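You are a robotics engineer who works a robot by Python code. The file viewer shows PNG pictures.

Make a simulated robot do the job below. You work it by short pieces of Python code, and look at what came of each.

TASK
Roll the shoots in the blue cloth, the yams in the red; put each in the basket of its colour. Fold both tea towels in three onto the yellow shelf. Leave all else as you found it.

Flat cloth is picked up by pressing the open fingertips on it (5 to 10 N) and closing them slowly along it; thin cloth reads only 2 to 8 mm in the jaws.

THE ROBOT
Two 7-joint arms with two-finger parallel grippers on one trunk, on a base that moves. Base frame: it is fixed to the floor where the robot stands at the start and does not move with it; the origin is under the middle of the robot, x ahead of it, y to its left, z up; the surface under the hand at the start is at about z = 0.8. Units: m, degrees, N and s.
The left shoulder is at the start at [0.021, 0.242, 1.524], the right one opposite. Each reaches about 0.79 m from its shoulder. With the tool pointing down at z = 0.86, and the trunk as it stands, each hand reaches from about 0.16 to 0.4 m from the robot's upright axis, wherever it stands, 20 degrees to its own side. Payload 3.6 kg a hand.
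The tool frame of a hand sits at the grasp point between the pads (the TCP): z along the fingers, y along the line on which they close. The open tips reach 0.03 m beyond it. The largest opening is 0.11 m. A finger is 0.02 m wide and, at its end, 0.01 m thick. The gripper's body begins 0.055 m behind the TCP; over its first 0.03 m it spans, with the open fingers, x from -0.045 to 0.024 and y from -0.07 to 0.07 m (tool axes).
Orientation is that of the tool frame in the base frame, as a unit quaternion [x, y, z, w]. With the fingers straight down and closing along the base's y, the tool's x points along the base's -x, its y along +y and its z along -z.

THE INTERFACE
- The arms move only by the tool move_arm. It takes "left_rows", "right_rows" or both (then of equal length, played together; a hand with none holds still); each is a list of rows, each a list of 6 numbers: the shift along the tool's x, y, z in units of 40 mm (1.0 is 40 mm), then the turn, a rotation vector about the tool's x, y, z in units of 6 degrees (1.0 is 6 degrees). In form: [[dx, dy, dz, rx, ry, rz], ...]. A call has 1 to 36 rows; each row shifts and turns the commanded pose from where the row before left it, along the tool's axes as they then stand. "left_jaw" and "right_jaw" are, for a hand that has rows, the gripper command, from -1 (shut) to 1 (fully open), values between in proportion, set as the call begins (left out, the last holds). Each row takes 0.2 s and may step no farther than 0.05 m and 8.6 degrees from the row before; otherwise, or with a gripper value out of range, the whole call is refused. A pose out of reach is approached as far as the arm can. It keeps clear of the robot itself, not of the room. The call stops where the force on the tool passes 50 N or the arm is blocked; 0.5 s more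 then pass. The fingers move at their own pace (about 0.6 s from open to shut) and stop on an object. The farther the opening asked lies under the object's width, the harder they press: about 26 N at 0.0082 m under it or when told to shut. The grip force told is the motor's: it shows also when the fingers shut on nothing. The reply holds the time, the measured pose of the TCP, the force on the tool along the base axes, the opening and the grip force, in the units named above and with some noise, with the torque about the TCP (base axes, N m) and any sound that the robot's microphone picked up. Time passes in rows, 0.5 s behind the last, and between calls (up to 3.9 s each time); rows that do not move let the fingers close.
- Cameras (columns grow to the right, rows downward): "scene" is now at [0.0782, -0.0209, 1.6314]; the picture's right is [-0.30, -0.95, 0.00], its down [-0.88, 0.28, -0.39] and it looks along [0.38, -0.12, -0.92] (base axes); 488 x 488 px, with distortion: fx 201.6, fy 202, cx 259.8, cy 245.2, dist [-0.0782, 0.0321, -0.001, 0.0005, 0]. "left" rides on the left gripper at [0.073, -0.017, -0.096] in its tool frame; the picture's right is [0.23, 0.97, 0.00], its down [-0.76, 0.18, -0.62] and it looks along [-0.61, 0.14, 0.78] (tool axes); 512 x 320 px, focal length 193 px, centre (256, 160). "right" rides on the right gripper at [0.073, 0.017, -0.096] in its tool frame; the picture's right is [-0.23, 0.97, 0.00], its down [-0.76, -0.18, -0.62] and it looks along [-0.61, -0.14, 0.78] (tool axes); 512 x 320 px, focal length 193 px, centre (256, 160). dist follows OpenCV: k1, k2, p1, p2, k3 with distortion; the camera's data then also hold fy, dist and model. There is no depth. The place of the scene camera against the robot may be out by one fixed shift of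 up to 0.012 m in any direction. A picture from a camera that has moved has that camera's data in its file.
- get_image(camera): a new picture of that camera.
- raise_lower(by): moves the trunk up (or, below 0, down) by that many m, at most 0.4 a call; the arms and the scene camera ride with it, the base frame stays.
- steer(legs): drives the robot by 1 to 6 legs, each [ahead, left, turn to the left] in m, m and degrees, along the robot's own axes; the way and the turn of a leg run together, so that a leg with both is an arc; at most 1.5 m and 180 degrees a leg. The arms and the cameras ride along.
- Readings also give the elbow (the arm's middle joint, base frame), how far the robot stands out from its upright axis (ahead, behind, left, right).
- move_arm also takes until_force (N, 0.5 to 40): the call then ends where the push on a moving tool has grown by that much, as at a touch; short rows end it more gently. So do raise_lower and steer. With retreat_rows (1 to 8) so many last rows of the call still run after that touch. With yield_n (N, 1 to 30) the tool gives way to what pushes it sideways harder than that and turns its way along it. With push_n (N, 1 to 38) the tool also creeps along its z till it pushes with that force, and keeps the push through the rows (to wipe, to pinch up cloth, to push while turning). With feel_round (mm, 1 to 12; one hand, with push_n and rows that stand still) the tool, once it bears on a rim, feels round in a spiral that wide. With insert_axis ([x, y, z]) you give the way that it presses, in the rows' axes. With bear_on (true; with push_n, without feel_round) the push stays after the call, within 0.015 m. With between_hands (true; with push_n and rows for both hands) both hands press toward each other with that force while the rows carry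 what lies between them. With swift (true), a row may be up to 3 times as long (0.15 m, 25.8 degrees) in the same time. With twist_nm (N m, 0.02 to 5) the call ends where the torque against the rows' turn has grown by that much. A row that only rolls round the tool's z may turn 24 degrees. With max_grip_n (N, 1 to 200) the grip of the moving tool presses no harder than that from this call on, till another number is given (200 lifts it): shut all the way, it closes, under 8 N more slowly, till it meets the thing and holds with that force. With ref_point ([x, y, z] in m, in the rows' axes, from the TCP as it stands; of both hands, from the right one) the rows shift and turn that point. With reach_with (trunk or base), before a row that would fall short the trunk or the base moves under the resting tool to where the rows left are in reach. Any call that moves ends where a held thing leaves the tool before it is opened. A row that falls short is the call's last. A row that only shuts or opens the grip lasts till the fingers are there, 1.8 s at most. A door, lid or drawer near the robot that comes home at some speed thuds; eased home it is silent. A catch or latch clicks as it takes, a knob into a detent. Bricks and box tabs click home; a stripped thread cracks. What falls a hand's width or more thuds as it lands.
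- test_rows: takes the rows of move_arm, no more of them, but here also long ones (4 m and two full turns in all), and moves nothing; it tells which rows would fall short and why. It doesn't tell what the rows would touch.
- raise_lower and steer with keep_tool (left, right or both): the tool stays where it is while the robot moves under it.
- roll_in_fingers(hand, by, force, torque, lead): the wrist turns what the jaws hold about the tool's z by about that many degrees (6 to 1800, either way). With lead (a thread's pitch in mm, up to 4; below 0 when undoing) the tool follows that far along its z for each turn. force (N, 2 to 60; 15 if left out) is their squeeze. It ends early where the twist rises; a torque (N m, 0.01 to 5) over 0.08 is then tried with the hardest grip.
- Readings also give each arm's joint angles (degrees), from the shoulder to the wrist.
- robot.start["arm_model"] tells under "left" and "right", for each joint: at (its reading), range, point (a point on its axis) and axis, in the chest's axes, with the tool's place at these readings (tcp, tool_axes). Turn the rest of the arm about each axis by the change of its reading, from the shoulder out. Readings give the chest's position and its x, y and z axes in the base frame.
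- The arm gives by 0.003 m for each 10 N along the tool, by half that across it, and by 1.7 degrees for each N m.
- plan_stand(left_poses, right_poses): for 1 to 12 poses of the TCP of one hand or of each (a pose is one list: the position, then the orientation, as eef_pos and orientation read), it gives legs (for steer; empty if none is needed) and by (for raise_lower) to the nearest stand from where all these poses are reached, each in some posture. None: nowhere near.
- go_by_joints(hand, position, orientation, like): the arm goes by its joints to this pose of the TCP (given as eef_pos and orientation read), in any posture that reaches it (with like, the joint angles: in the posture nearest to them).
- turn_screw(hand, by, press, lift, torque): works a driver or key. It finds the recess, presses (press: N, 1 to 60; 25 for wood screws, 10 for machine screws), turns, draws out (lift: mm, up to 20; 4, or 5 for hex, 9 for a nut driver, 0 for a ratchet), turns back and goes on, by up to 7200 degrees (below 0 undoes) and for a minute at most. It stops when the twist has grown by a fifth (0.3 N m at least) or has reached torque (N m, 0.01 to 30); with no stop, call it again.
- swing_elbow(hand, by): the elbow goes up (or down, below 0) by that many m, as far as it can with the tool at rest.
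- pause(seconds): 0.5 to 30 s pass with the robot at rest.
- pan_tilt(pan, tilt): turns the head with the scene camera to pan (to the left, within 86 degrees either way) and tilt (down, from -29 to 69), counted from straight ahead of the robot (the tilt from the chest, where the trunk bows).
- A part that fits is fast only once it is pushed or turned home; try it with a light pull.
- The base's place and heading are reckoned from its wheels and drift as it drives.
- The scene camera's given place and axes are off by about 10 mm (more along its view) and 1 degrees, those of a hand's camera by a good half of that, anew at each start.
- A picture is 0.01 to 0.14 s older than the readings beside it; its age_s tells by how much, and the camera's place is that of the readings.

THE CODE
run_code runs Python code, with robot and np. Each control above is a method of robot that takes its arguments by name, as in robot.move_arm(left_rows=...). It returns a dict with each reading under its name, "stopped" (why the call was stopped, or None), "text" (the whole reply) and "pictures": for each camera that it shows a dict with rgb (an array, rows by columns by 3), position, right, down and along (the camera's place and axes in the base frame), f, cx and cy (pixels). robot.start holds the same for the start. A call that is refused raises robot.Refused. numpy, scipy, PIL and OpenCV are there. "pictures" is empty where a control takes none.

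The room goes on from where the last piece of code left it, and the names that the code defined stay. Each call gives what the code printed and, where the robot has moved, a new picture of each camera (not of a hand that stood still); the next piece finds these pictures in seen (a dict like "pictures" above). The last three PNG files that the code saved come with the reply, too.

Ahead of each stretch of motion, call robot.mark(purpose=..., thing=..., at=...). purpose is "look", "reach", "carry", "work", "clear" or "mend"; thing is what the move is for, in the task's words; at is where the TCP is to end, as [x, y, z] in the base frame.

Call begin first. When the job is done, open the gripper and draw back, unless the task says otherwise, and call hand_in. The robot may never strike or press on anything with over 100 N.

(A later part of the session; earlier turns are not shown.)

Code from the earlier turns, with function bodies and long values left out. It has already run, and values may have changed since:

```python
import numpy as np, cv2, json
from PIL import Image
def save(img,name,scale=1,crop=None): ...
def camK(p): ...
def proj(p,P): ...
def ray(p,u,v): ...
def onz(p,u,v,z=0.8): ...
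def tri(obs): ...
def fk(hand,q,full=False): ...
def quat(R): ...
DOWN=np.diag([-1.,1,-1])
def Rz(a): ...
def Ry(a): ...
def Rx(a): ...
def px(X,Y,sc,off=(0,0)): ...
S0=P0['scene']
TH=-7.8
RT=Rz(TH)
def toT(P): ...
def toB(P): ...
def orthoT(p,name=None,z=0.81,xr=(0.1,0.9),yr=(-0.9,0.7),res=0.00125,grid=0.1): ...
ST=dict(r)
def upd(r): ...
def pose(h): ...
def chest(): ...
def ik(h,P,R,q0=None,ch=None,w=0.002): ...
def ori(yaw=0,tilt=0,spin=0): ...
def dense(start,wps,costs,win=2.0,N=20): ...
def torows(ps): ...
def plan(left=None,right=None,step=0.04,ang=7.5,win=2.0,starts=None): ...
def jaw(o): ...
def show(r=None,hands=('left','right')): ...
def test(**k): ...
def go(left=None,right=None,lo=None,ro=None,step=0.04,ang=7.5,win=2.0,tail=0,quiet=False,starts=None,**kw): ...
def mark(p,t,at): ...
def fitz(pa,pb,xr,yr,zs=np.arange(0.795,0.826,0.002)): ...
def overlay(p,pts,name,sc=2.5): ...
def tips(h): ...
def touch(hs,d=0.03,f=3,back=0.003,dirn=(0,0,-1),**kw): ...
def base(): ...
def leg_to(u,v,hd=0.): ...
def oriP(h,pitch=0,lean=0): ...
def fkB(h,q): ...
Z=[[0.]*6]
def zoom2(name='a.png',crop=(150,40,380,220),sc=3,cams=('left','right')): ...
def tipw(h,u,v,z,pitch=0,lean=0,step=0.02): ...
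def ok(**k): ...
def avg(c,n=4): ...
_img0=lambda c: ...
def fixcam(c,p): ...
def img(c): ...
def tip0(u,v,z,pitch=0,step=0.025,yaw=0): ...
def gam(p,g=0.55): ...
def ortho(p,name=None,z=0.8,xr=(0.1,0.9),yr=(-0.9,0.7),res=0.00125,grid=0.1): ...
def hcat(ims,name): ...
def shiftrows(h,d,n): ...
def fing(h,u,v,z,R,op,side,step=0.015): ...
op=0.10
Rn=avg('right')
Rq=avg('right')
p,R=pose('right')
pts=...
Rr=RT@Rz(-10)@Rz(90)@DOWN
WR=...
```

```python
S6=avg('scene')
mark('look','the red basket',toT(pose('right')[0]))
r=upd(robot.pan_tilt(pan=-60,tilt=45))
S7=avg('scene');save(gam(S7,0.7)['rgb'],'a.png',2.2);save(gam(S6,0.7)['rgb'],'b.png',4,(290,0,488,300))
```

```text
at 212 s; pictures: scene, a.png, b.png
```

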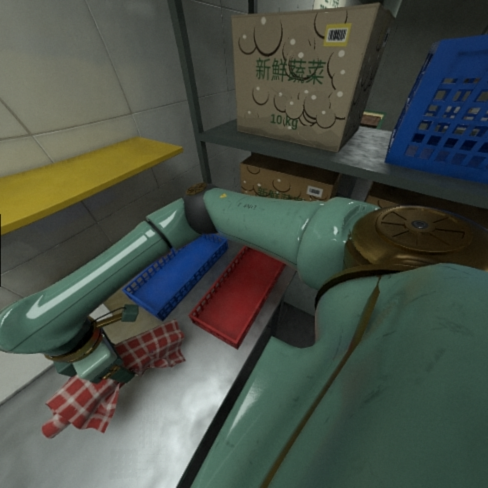

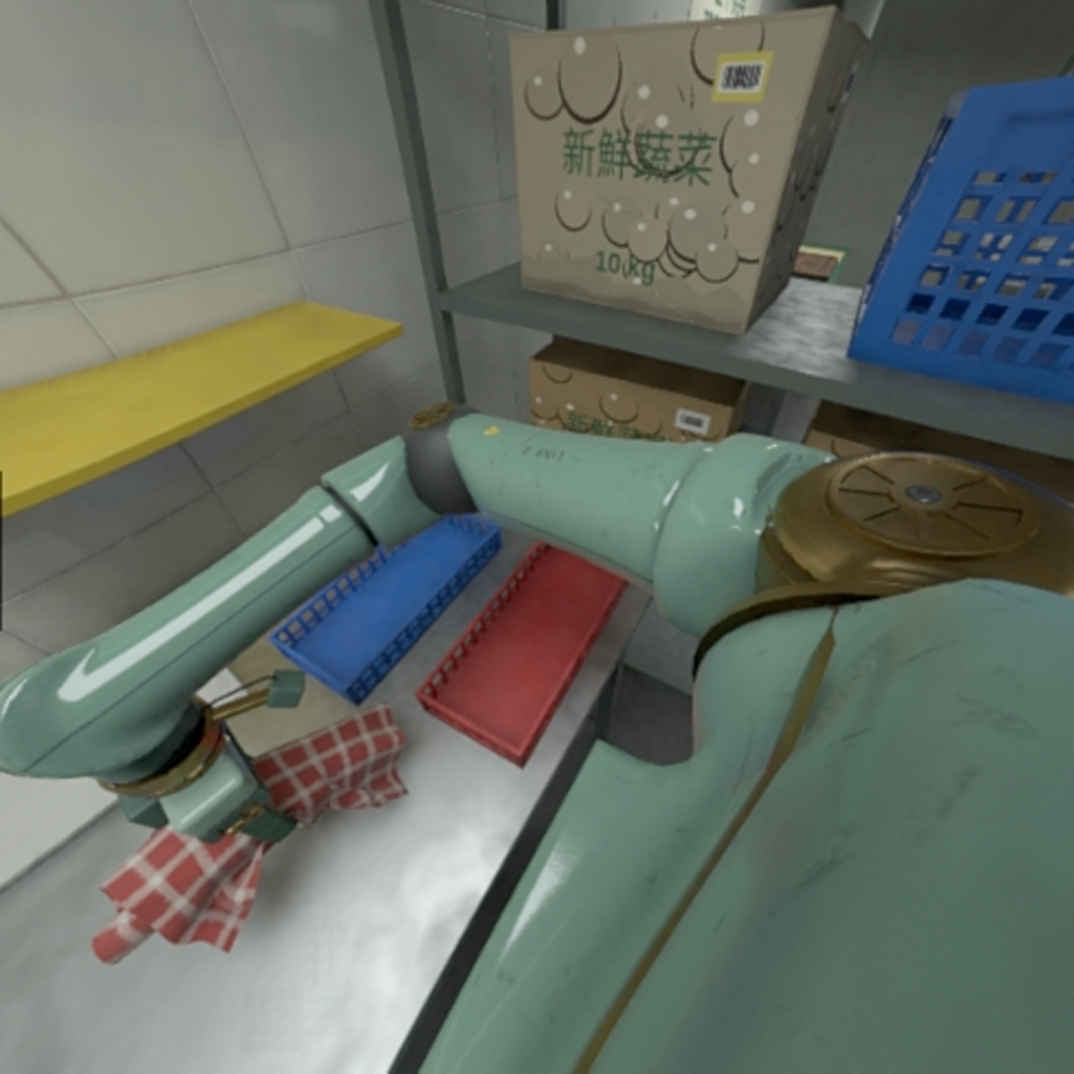

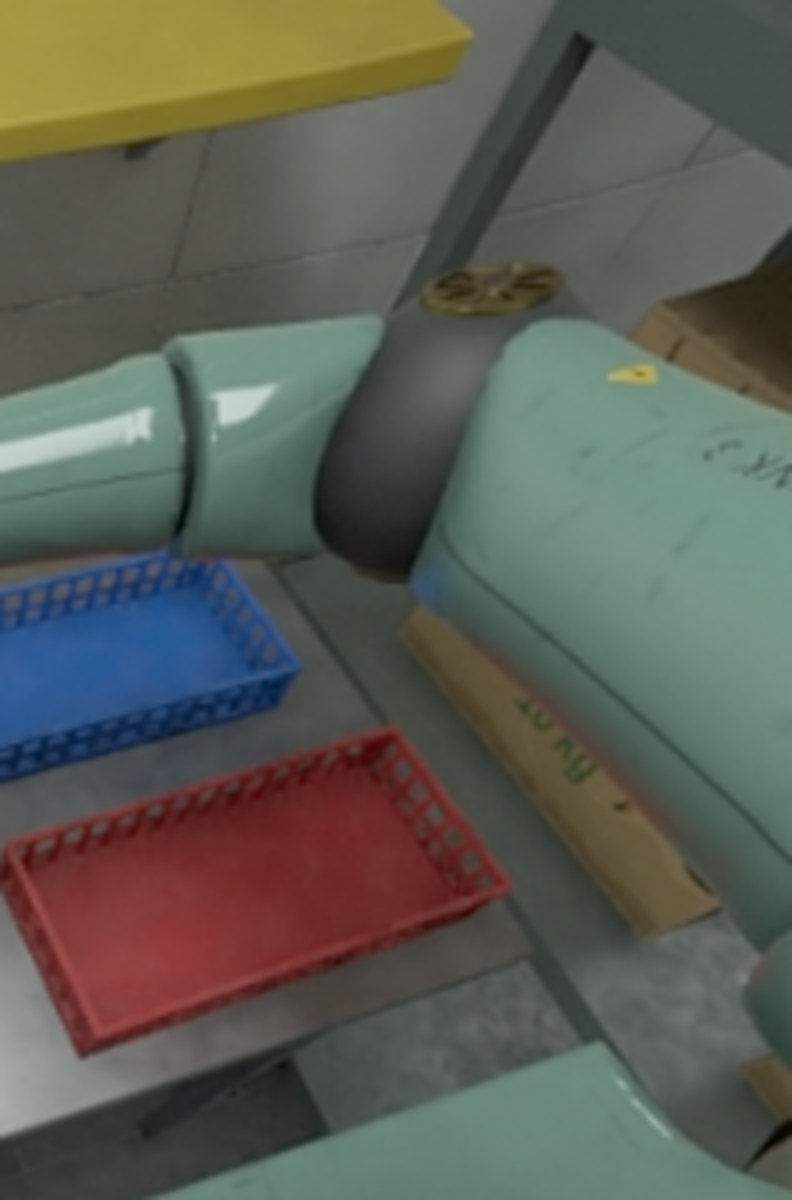

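```python
X,e=tri([(S6,*px(590,40,4,(290,0))),(S0,*px(1207,160,3,(80,70)))]);print('rack',toT(X).round(3),e)
X,e=tri([(S6,*px(471,36,4,(290,0))),(S0,*px(1149,188,3,(80,70)))]);print('shelfFR',toT(X).round(3),e)
print('shelf corners',[toT(onz(S7,*px(a,b,2.2),1.14)).round(3) for a,b in[(402,324),(303,301)]])
Rb=RT@Rz(3)@Rz(90)@DOWN
W=[((0.31,-0.50,0.935),RT@Rz(-2)@Rz(90)@DOWN,0.03),((0.278,-0.665,0.925),Rb,0.03),((0.278,-0.665,0.887),Rb,0.015),((0.260,-0.665,0.866),Rb,0.01),((0.243,-0.665,0.852),Rb,0.01)]
ps=test(right=W);q=None
for P,R in ps['right'][::4]:
    q,e,ea,pts=ik('right',P,R,q);print(q.round(0),round(e,3),toT(pts[3]).round(2))
```

```text
rack [ 0.702 -1.07   1.085] [0.0046, 0.0046]
shelfFR [ 0.612 -0.874  1.136] [0.0032, 0.0032]
shelf corners [array([ 0.622, -0.882,  1.14 ]), array([ 0.879, -0.887,  1.14 ])]
21 rows: every row is in reach
[ 82.  17. -96.  94. 106. -97.  28.] 0.0 [ 0.27 -0.6   1.17]
[ 82.  33. -96. 109. 104. -97.  23.] 0.0 [ 0.24 -0.69  1.17]
[ 80.  56. -95. 121. 101. -95.   6.] 0.0 [ 0.17 -0.78  1.19]
[ 77.  75. -94. 121.  99. -87. -19.] 0.0 [ 0.08 -0.83  1.21]
[ 71.  75. -97. 117.  92. -78. -25.] 0.0 [ 0.07 -0.83  1.2 ]
[ 67.  76. -99. 118.  85. -73. -24.] 0.0 [ 0.06 -0.83  1.19]
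at 212 s; pictures: scene
```

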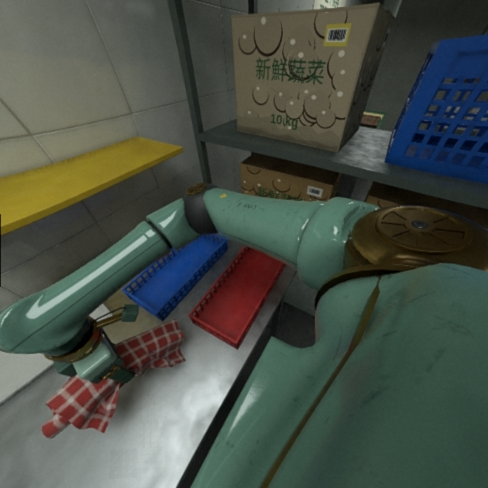

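```python
mark('carry','the red roll',(0.243,-0.665,0.846))
r=go(right=W+[((0.243,-0.665,0.8465),Rb,0.006)],tail=2)
save(gam(avg('right'),0.7)['rgb'],'a.png',2.5,(0,0,512,220));save(gam(avg('scene'),0.7)['rgb'],'b.png',5,(150,200,340,380))
```

```text
right T [ 0.2444 -0.666   0.8475] z [-0.01 -0.   -1.  ] y [-1.   -0.06  0.01] open 0.0756 grip 7.8 F [ 0.   0.  -0.2] q [64, 76, -96, 118, 84, -73, -25] elb [ 0.06 -0.83  1.19]
t 217.0 stopped None ["right joints allow a turn about the tool's z of: [190.0, -140.0]"]
at 217 s; pictures: scene, right, a.png, b.png
```

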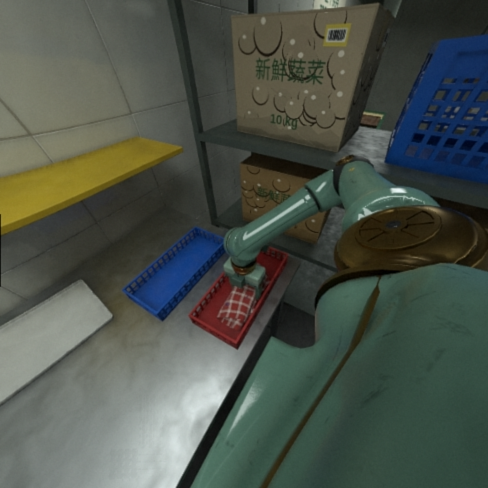

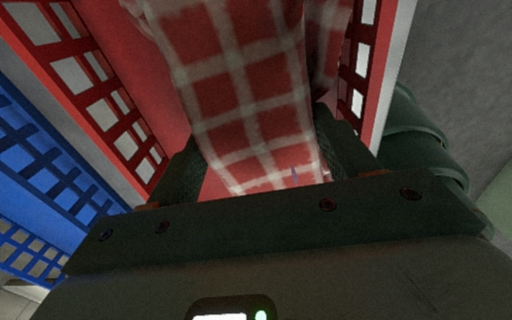

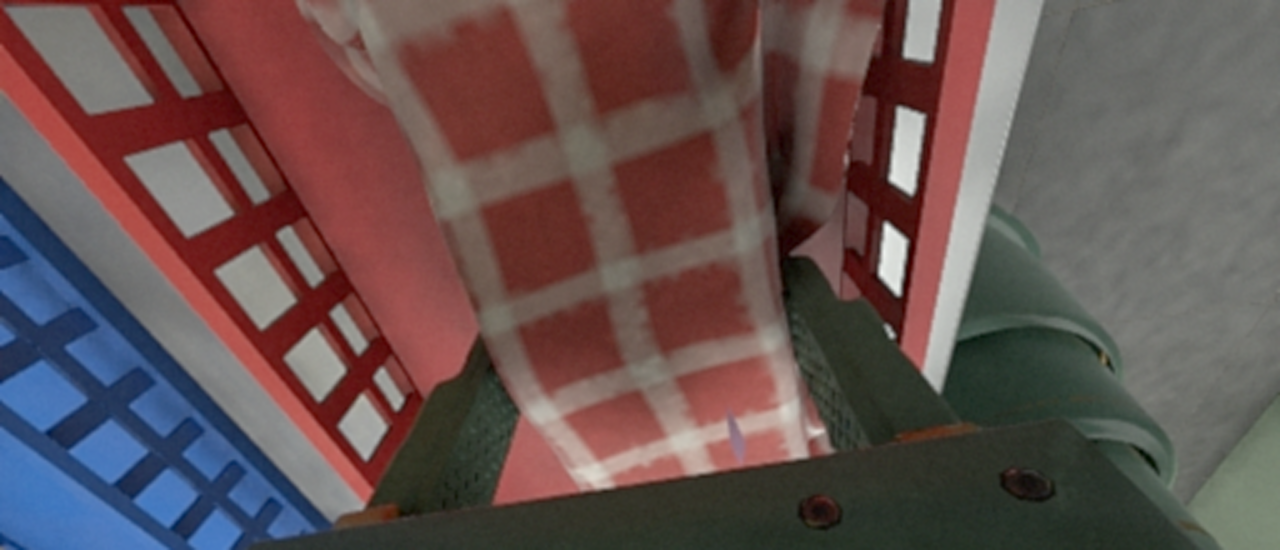

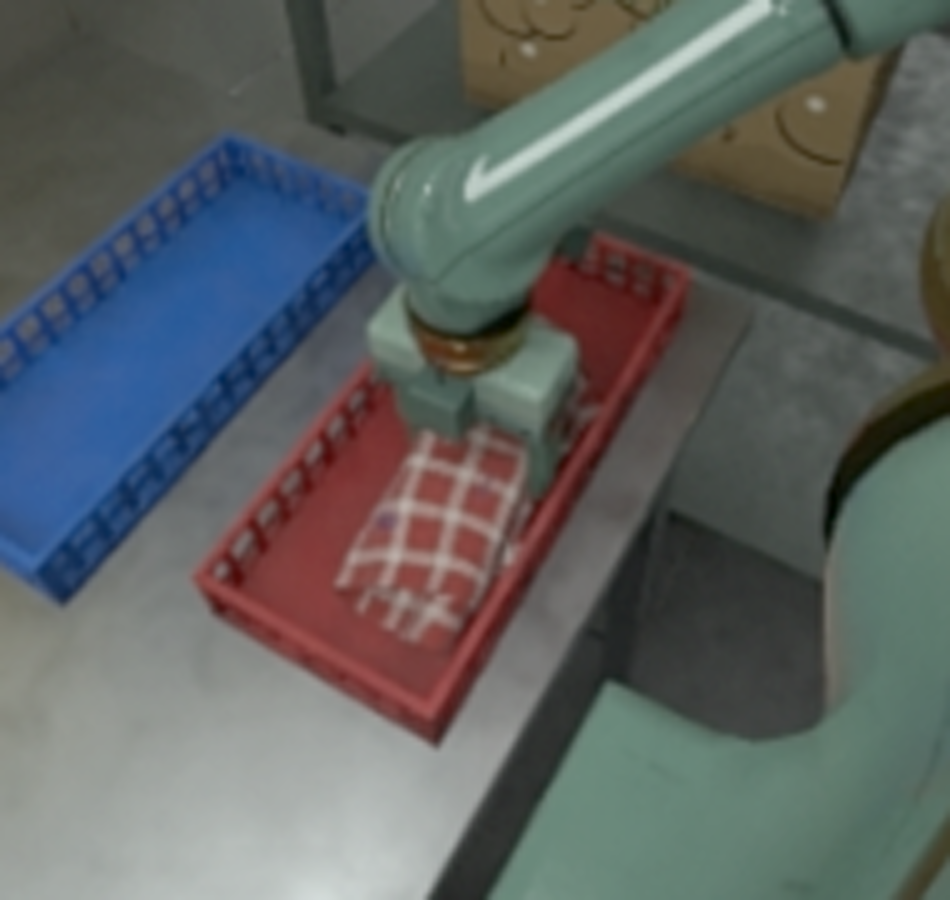

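```python
mark('clear','the red roll',(0.27,-0.52,0.96))
r=go(right=[((0.246,-0.666,0.8475),Rb)],ro=0.089,win=1,tail=2,quiet=True)
r=go(right=[((0.247,-0.666,0.92),Rb,0.02),((0.26,-0.72,0.975),Rb,0.035)])
Rn=avg('right');save(gam(Rn,0.7)['rgb'],'a.png',4,(120,0,400,200));save(gam(avg('scene'),0.7)['rgb'],'b.png',8,(180,230,300,360))
```

```text
right T [ 0.2602 -0.7192  0.9747] z [-0.   -0.01 -1.  ] y [-1.   -0.05  0.  ] open 0.0886 grip 0.1 F [ 0.1 -0.1 -0.5] q [76, 88, -85, 122, 109, -93, -31] elb [ 0.01 -0.85  1.23]
t 220.3 stopped None ["right joints allow a turn about the tool's z of: [200.0, -140.0]"]
at 220 s; pictures: scene, right, a.png, b.png
```

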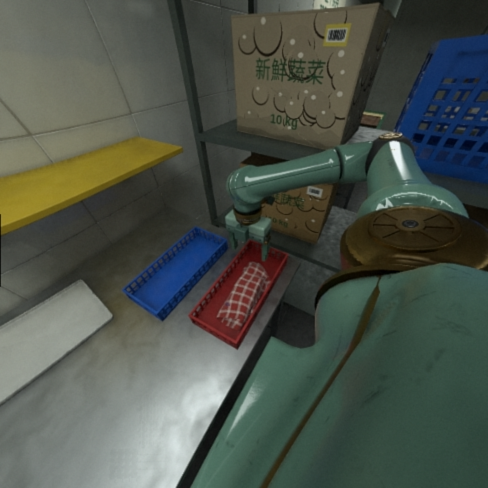

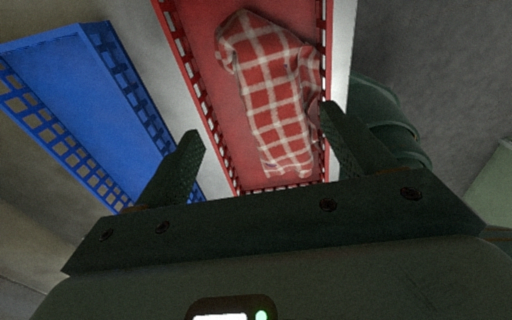

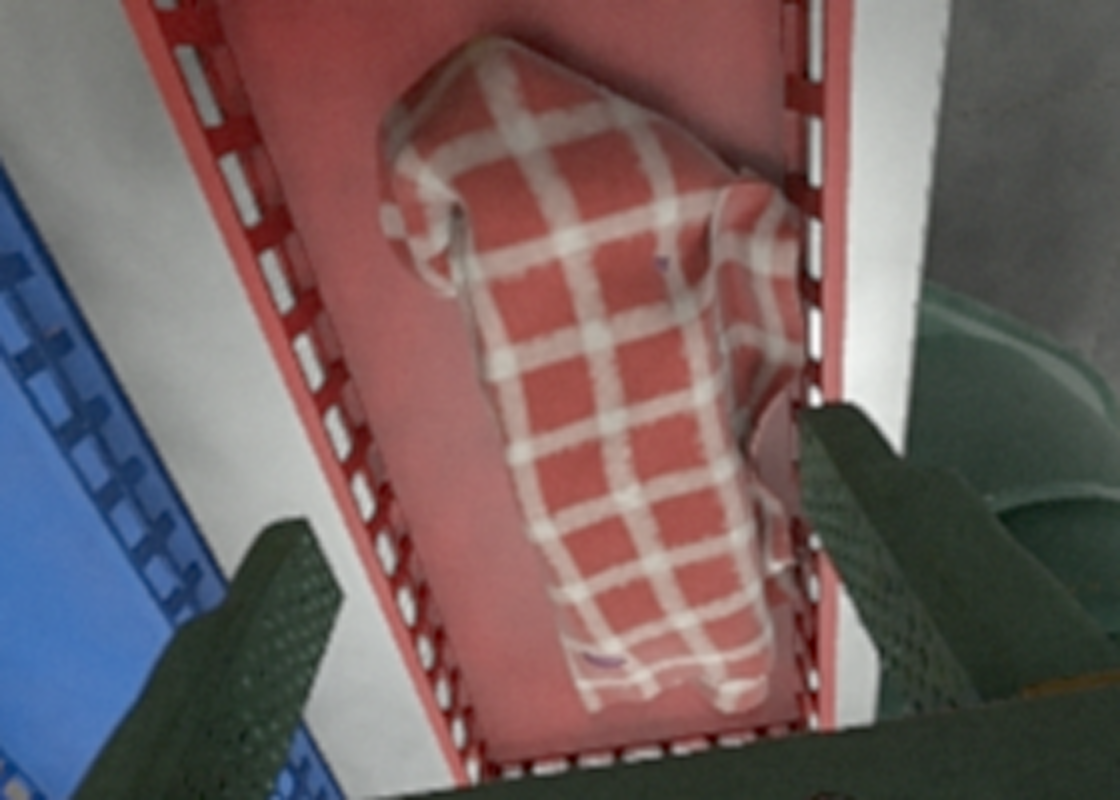

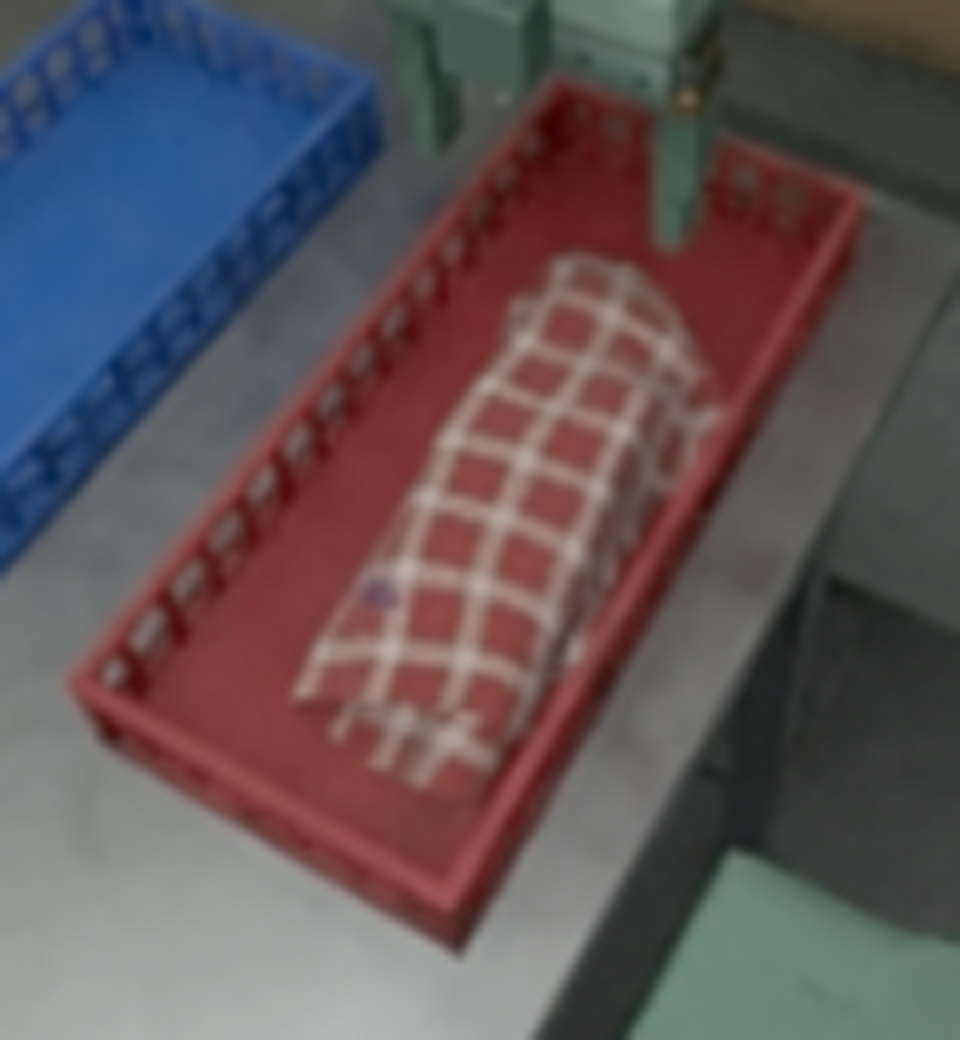

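```python
def chest_at(u0,v0,hd=0,z=None):
    c,C=chest();x,y,h=ST['robot x, y, heading'];rel=Rz(-h)@(c-np.array([x,y,0]));Cr=Rz(-h)@C
    return toB([u0,v0,0])+Rz(TH+hd)@rel,Rz(TH+hd)@Cr
Rv=RT@Rz(90)@DOWN
for u0,v0,hd in[(-0.03,-0.185,0),(-0.03,-0.16,0),(-0.04,-0.17,8),(-0.05,-0.2,12)]:
    ch=chest_at(u0,v0,hd);print(u0,v0,hd)
    for P in[(0.295,0.025,0.836),(0.295,0.025,0.92),(0.515,-0.63,0.92),(0.48,-0.63,0.84)]:
        q,e,ea,pts=ik('right',toB(P),Rv,[75,5,-95,70,100,-90,30],ch);print('  ',P,q.round(0),round(e,3),toT(pts[3]).round(2))
print(robot.plan_stand(right_poses=[[float(x) for x in np.r_[toB(P),quat(Rv)]] for P in[(0.295,0.025,0.836),(0.515,-0.63,0.90),(0.48,-0.63,0.84)]])['text'])
```

```text
-0.03 -0.185 0
   (0.295, 0.025, 0.836) [ 56. -22. -90.  62.  80. -99.  26.] 0.014 [ 0.25 -0.28  1.06]
   (0.295, 0.025, 0.92) [  69.  -22.  -90.   71.   97. -107.   36.] 0.011 [ 0.28 -0.28  1.12]
   (0.515, -0.63, 0.92) [ 75.  52. -80.  64. 109. -94. -50.] 0.0 [ 0.23 -0.66  1.17]
   (0.48, -0.63, 0.84) [ 67.  53. -84.  66. 104. -80. -54.] 0.0 [ 0.22 -0.66  1.14]
-0.03 -0.16 0
   (0.295, 0.025, 0.836) [  56.  -22.  -90.   61.   83. -103.   27.] 0.001 [ 0.25 -0.26  1.07]
   (0.295, 0.025, 0.92) [  78.  -22.  -99.   72.  106. -100.   37.] 0.0 [ 0.3  -0.26  1.15]
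   (0.515, -0.63, 0.92) [ 74.  52. -79.  59. 110. -94. -55.] 0.0 [ 0.23 -0.63  1.17]
   (0.48, -0.63, 0.84) [ 66.  54. -82.  61. 105. -80. -59.] 0.0 [ 0.21 -0.64  1.14]
-0.04 -0.17 8
   (0.295, 0.025, 0.836) [  69.  -16. -102.   66.   94.  -91.   32.] 0.0 [ 0.29 -0.25  1.1 ]
   (0.295, 0.025, 0.92) [ 80. -14. -99.  76. 106. -98.  41.] 0.0 [ 0.32 -0.26  1.16]
   (0.515, -0.63, 0.92) [ 72.  65. -81.  68. 112. -90. -53.] 0.0 [ 0.24 -0.65  1.19]
   (0.48, -0.63, 0.84) [ 64.  66. -85.  69. 107. -74. -57.] 0.0 [ 0.22 -0.65  1.16]
-0.05 -0.2 12
   (0.295, 0.025, 0.836) [  69.  -18. -100.   59.   95.  -90.   30.] 0.0 [ 0.28 -0.25  1.11]
   (0.295, 0.025, 0.92) [ 79. -15. -97.  70. 106. -98.  39.] 0.0 [ 0.31 -0.26  1.16]
   (0.515, -0.63, 0.92) [ 72.  70. -83.  74. 112. -88. -49.] 0.0 [ 0.24 -0.68  1.19]
   (0.48, -0.63, 0.84) [ 64.  70. -87.  75. 106. -71. -53.] 0.0 [ 0.23 -0.68  1.17]
legs: [[0.0, 0.075, 0.0], [0.0, 0.0, 15.0]]
by: -0.2
at 220 s; pictures: scene
```

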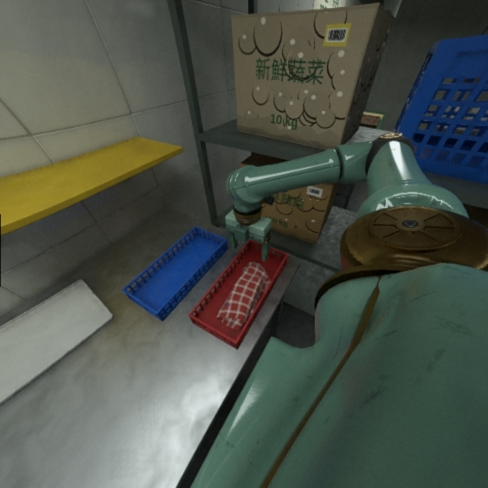

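```python
mark('reach','the blue roll',(0.295,0.025,0.90))
r=upd(robot.steer(legs=[leg_to(-0.045,-0.14,8)]));print(base(),r['stopped'])
r=upd(robot.pan_tilt(pan=-8,tilt=60))
WL=[((0.25,0.30,0.96),ori(10,0)),((0.24,0.36,0.97),ori(10,0))];WR=[((0.33,-0.25,0.96),Rv),((0.30,-0.04,0.92),Rv)]
assert ok(left=WL,right=WR)
r=go(left=WL,right=WR,ro=0.11)
Rn=avg('right');a=orthoT(gam(Rn,0.8),None,0.815,(0.17,0.40),(-0.14,0.2),0.0005,0.02);b=orthoT(gam(avg('scene'),0.8),None,0.815,(0.17,0.40),(-0.14,0.2),0.0005,0.02);hcat([a,b],'a.png')
```

```text
(array([-0.0368, -0.138 ]), 8.2) None
left T [0.2399 0.3604 0.969 ] z [ 0.  0. -1.] y [-0.17  0.99 -0.  ] open 0.016 grip 0.0 F [-0.5 -0.4  0.1] q [83, 90, -93, 115, 110, -90, 55] elb [-0.03  0.42  1.23]
right T [ 0.2996 -0.0399  0.92  ] z [-0. -0. -1.] y [-1.  0.  0.] open 0.1096 grip 0.1 F [ 0.4 -0.2 -0.4] q [77, 4, -96, 99, 103, -104, 47] elb [ 0.34 -0.32  1.14]
t 226.9 stopped None ["left joints allow a turn about the tool's z of: [220.0, -110.0]", "right joints allow a turn about the tool's z of: [130.0, -220.0]"]
at 227 s; pictures: scene, right, left, a.png
```

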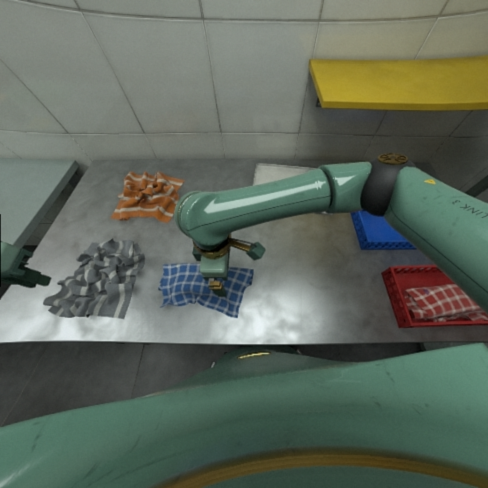

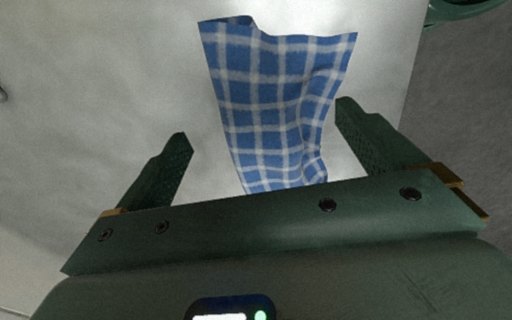

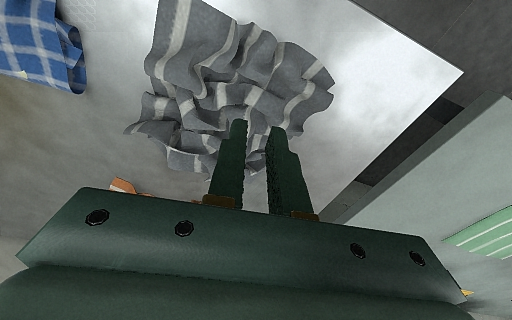

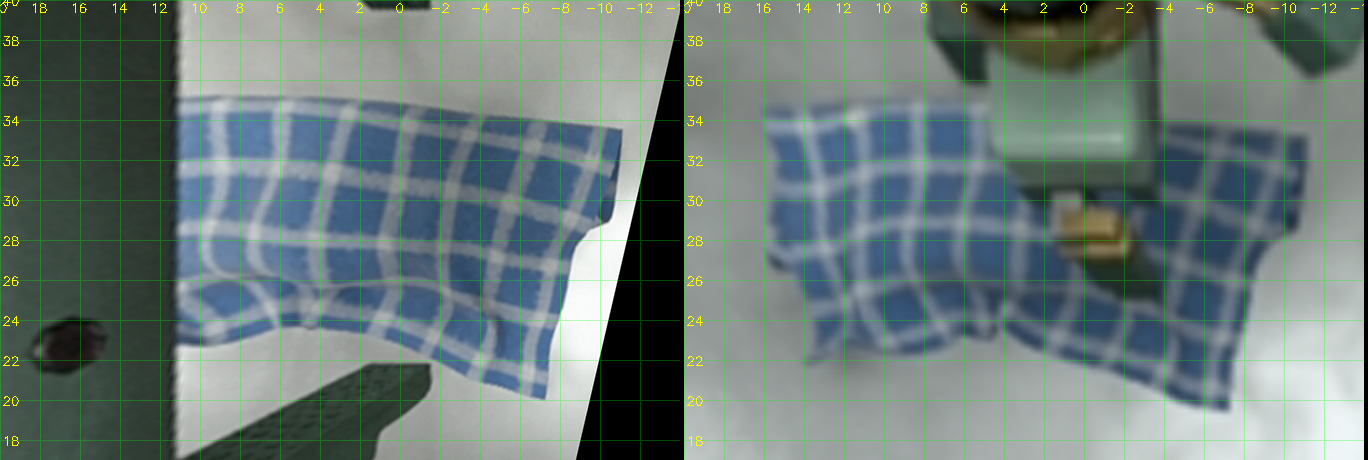

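```python
Rr=RT@Rz(-2)@Rz(90)@DOWN
WR=[((0.303,0.038,0.885),Rr,0.03),((0.303,0.038,0.837),Rr,0.015)]
assert ok(right=WR)
r=go(right=WR,ro=0.11,until_force=5)
save(gam(img('right'),0.8)['rgb'],'a.png',2.5,(0,0,512,220))
r=go(right=[((0.303,0.038,0.837),Rr)],ro=0.0,max_grip_n=8,win=1,tail=6)
save(gam(img('right'),0.8)['rgb'],'b.png',2.5,(0,0,512,220))
```

```text
right T [0.3037 0.0384 0.8371] z [ 0.  0. -1.] y [-1.    0.03 -0.  ] open 0.1096 grip 0.0 F [ 0.2 -0.2 -0.3] q [66, -12, -97, 69, 92, -95, 34] elb [ 0.29 -0.24  1.09]
t 232.4 stopped None ["right joints allow a turn about the tool's z of: [140.0, -200.0]"]
right T [0.3037 0.0385 0.837 ] z [ 0. -0. -1.] y [-1.    0.03 -0.  ] open 0.0834 grip 0.4 F [ 1.1 -0.  -0.6] q [66, -12, -97, 69, 92, -95, 34] elb [ 0.29 -0.24  1.09]
t 234.3 stopped None ["right joints allow a turn about the tool's z of: [140.0, -200.0]"]
at 234 s; pictures: scene, right, a.png, b.png
```

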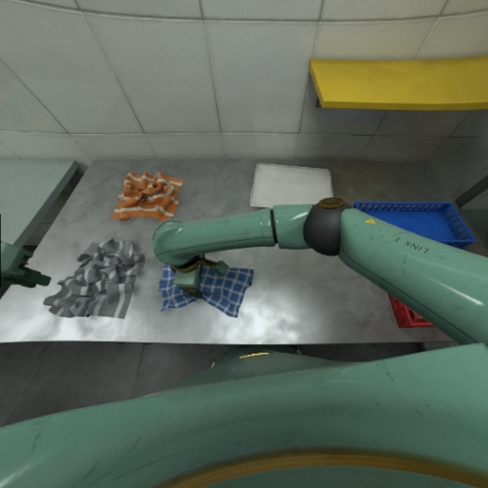

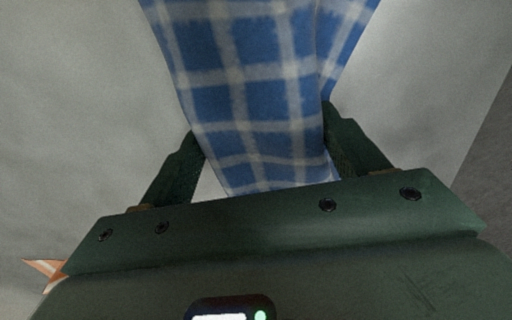

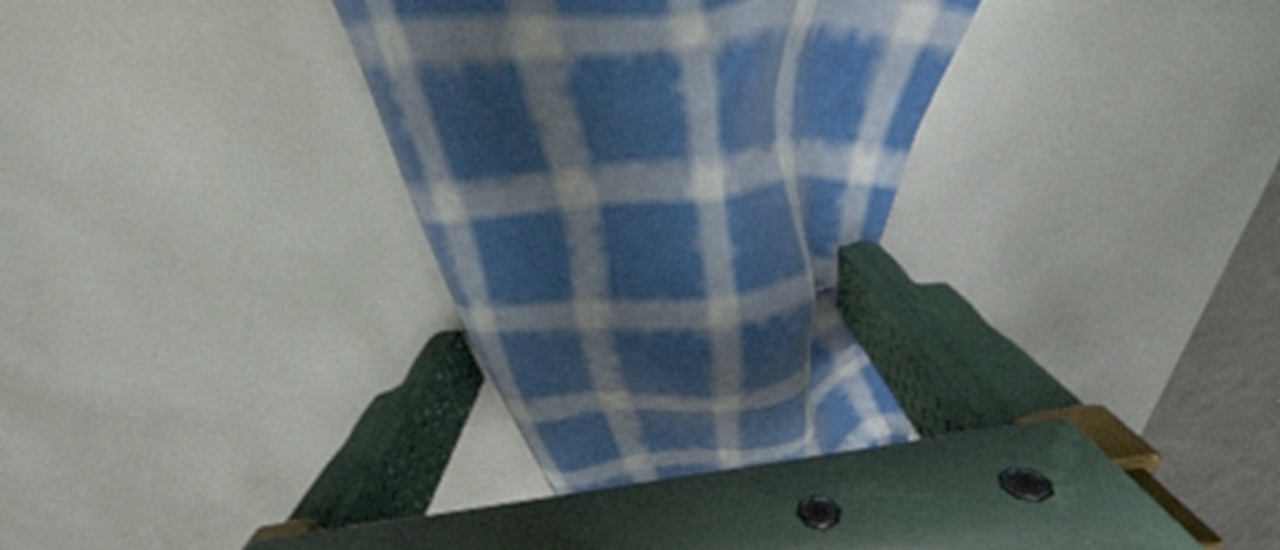

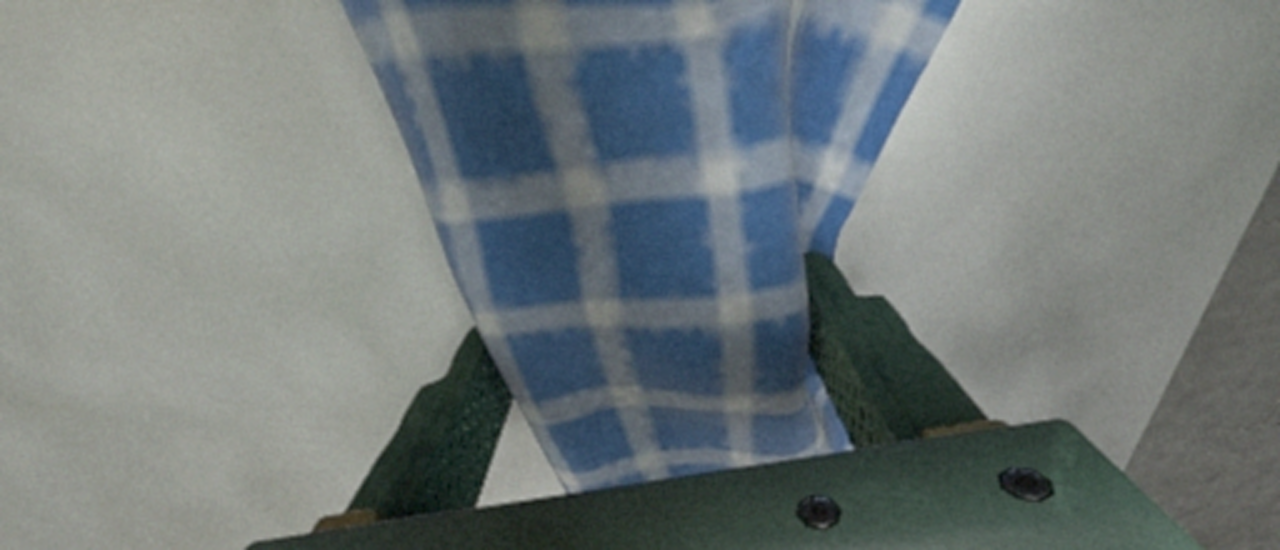

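```python
r=upd(robot.move_arm(right_rows=Z*4));show(r,['right'])
save(gam(img('right'),0.8)['rgb'],'b.png',2.5,(0,0,512,220))
```

```text
right T [0.3033 0.0381 0.8369] z [-0. -0. -1.] y [-1.    0.03  0.  ] open 0.0806 grip 6.2 F [ 0.1 -0.1  0.1] q [66, -12, -97, 69, 92, -95, 34] elb [ 0.29 -0.24  1.09]
t 235.7 stopped None ["right joints allow a turn about the tool's z of: [140.0, -200.0]"]
at 236 s; pictures: scene, b.png
```

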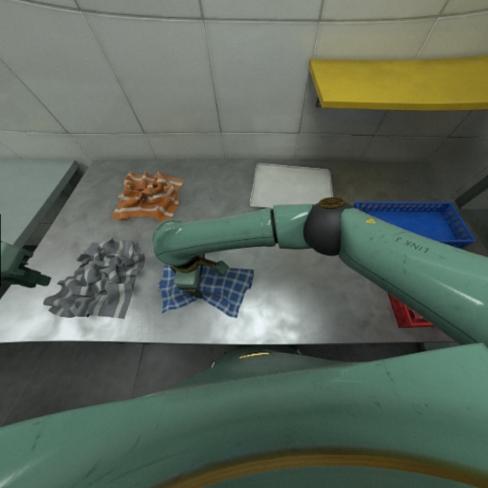

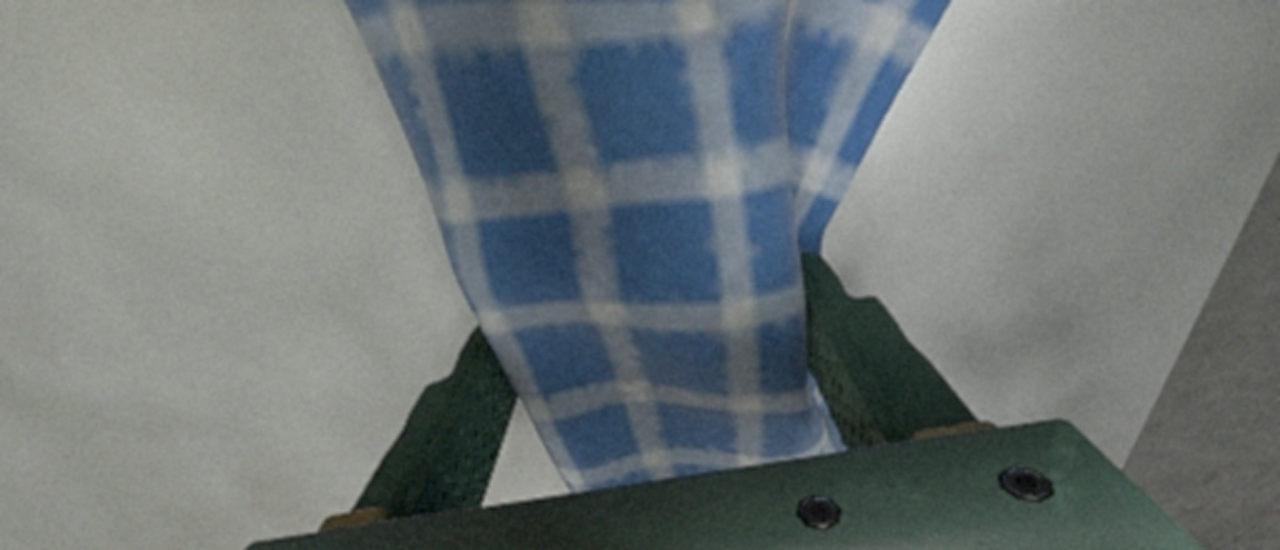

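```python
mark('carry','the blue roll',(0.485,-0.62,0.842))
r=go(right=[((0.303,0.038,0.855),Rr,0.008),((0.305,0.02,0.895),Rr,0.015)],tail=2)
save(gam(avg('right'),0.8)['rgb'],'a.png',2.5,(0,0,512,220));save(gam(avg('scene'),0.8)['rgb'],'b.png',8,(140,230,280,340));save(gam(avg('left'),0.8)['rgb'],'c.png',5,(0,0,160,200))
```

```text
right T [0.3049 0.0204 0.895 ] z [-0.    0.01 -1.  ] y [-1.    0.04  0.  ] open 0.0804 grip 7.5 F [ 0.3 -0.4 -2.9] q [73, -6, -95, 82, 100, -102, 42] elb [ 0.32 -0.27  1.12]
t 237.8 stopped None ["right joints allow a turn about the tool's z of: [130.0, -210.0]"]
at 238 s; pictures: scene, right, a.png, b.png, c.png
```

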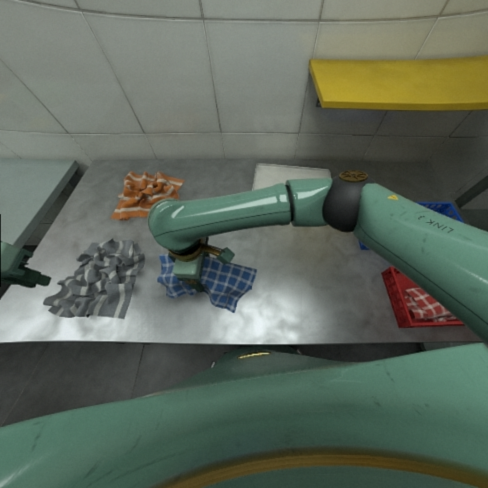

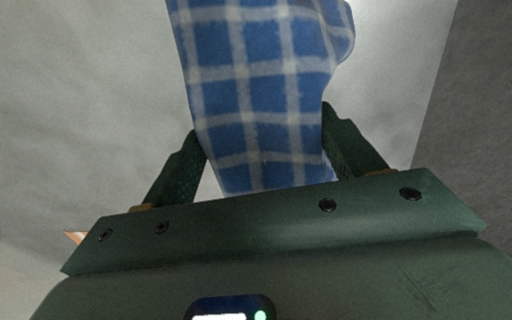

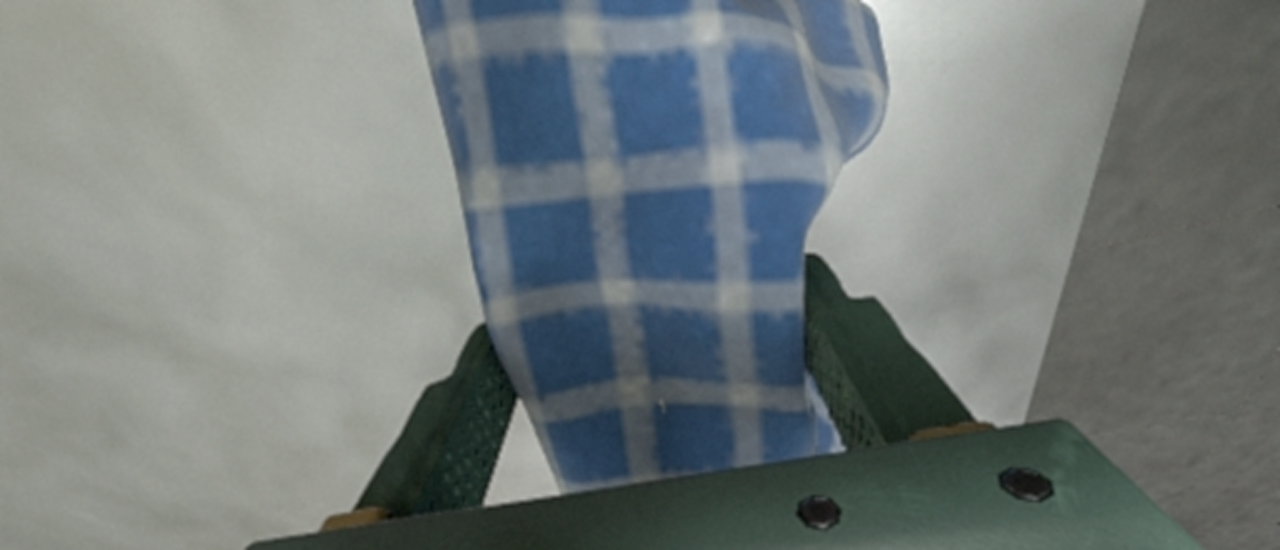

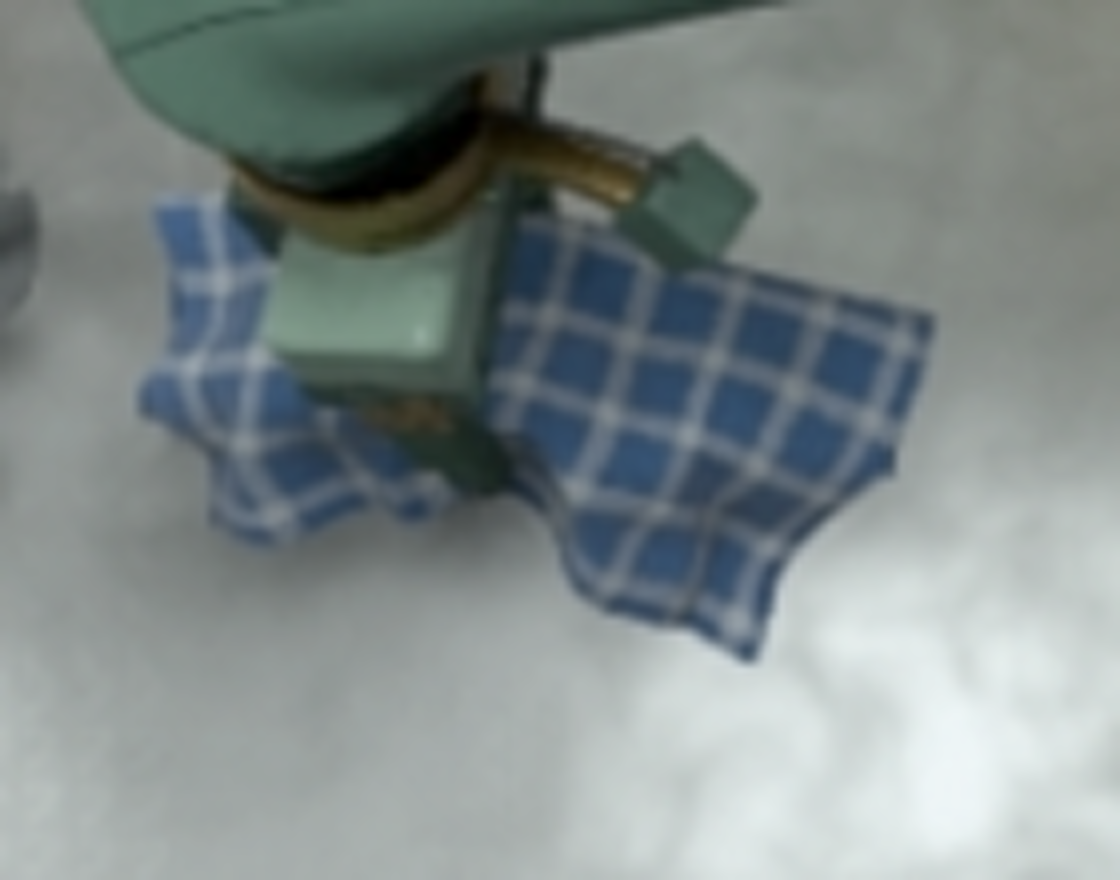

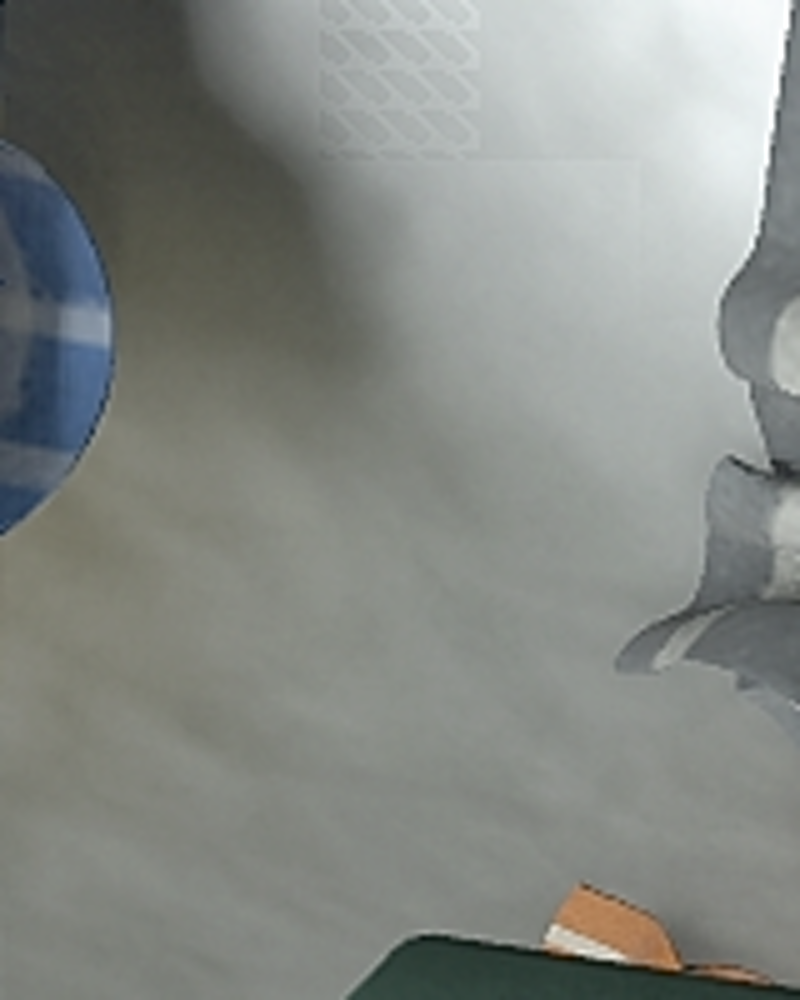

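```python
def Rbl(p,yaw=0): return RT@Rz(yaw)@Ry(-p)@Rz(90)@DOWN
W=[((0.34,-0.12,0.935),Rbl(0),0.035),((0.44,-0.42,0.945),Rbl(10),0.04),((0.505,-0.618,0.94),Rbl(25),0.03)]
W2=[((0.52,-0.618,0.89),Rbl(30),0.015),((0.495,-0.618,0.863),Rbl(15),0.01),((0.48,-0.618,0.847),Rbl(2),0.01)]
assert ok(right=W+W2)
r=go(right=W)
S=avg('scene');a=orthoT(gam(S,0.8),None,0.85,(0.3,0.66),(-0.88,-0.38),0.0008,0.02);b=orthoT(gam(avg('right'),0.7),None,0.85,(0.3,0.66),(-0.88,-0.38),0.0008,0.02);hcat([a,b],'a.png')
```

```text
right T [ 0.5046 -0.6179  0.9421] z [ 0.42 -0.   -0.91] y [-0.91  0.   -0.42] open 0.0804 grip 6.9 F [ 0.2 -0.3 -2.8] q [64, 82, -78, 90, 91, -55, -54] elb [ 0.15 -0.67  1.21]
t 243.6 stopped None ["right joints allow a turn about the tool's z of: [220.0, -110.0]"]
at 244 s; pictures: scene, right, a.png
```

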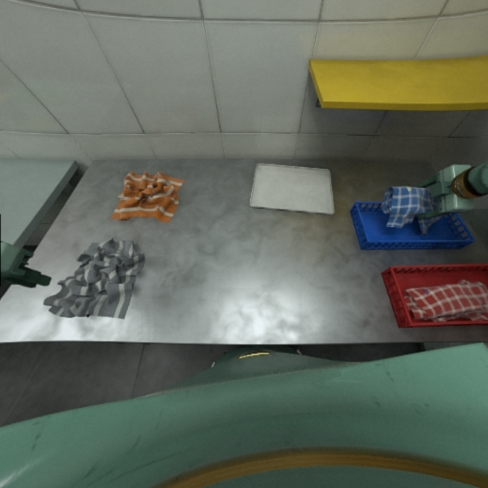

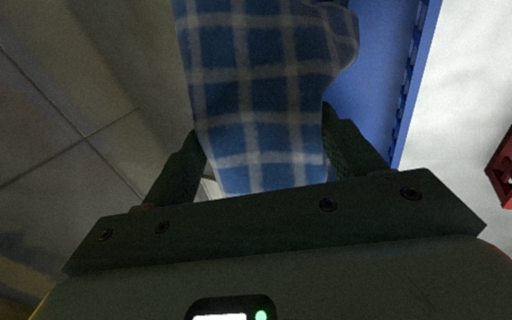

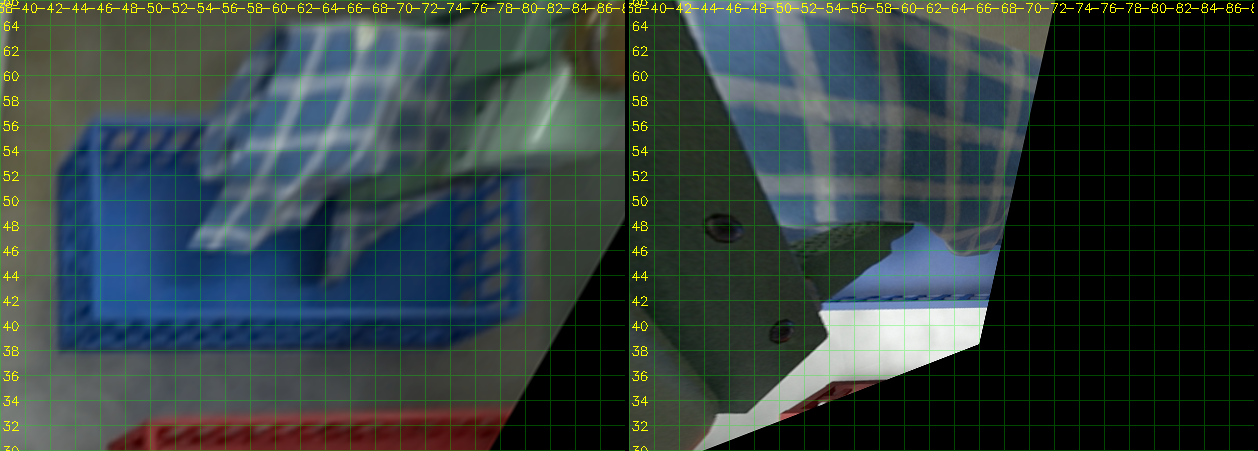

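```python
W2=[((0.522,-0.617,0.905),Rbl(31),0.015),((0.521,-0.617,0.884),Rbl(30),0.01),((0.499,-0.617,0.862),Rbl(16),0.008),((0.484,-0.617,0.850),Rbl(4),0.008),((0.483,-0.617,0.8425),Rbl(0),0.005)]
r=go(right=W2,ang=4,until_force=7,tail=1)
save(gam(avg('right'),0.6)['rgb'],'a.png',2.5,(0,0,512,220));save(gam(avg('scene'),0.7)['rgb'],'b.png',7,(340,160,488,270))
```

```text
right T [ 0.4831 -0.617   0.8449] z [ 0.  0. -1.] y [-1.  0. -0.] open 0.0804 grip 7.5 F [1.7 0.  2.6] q [65, 65, -85, 65, 109, -75, -62] elb [ 0.22 -0.62  1.16]
t 249.1 stopped None ["right joints allow a turn about the tool's z of: [240.0, -110.0]"]
at 249 s; pictures: scene, right, a.png, b.png
```

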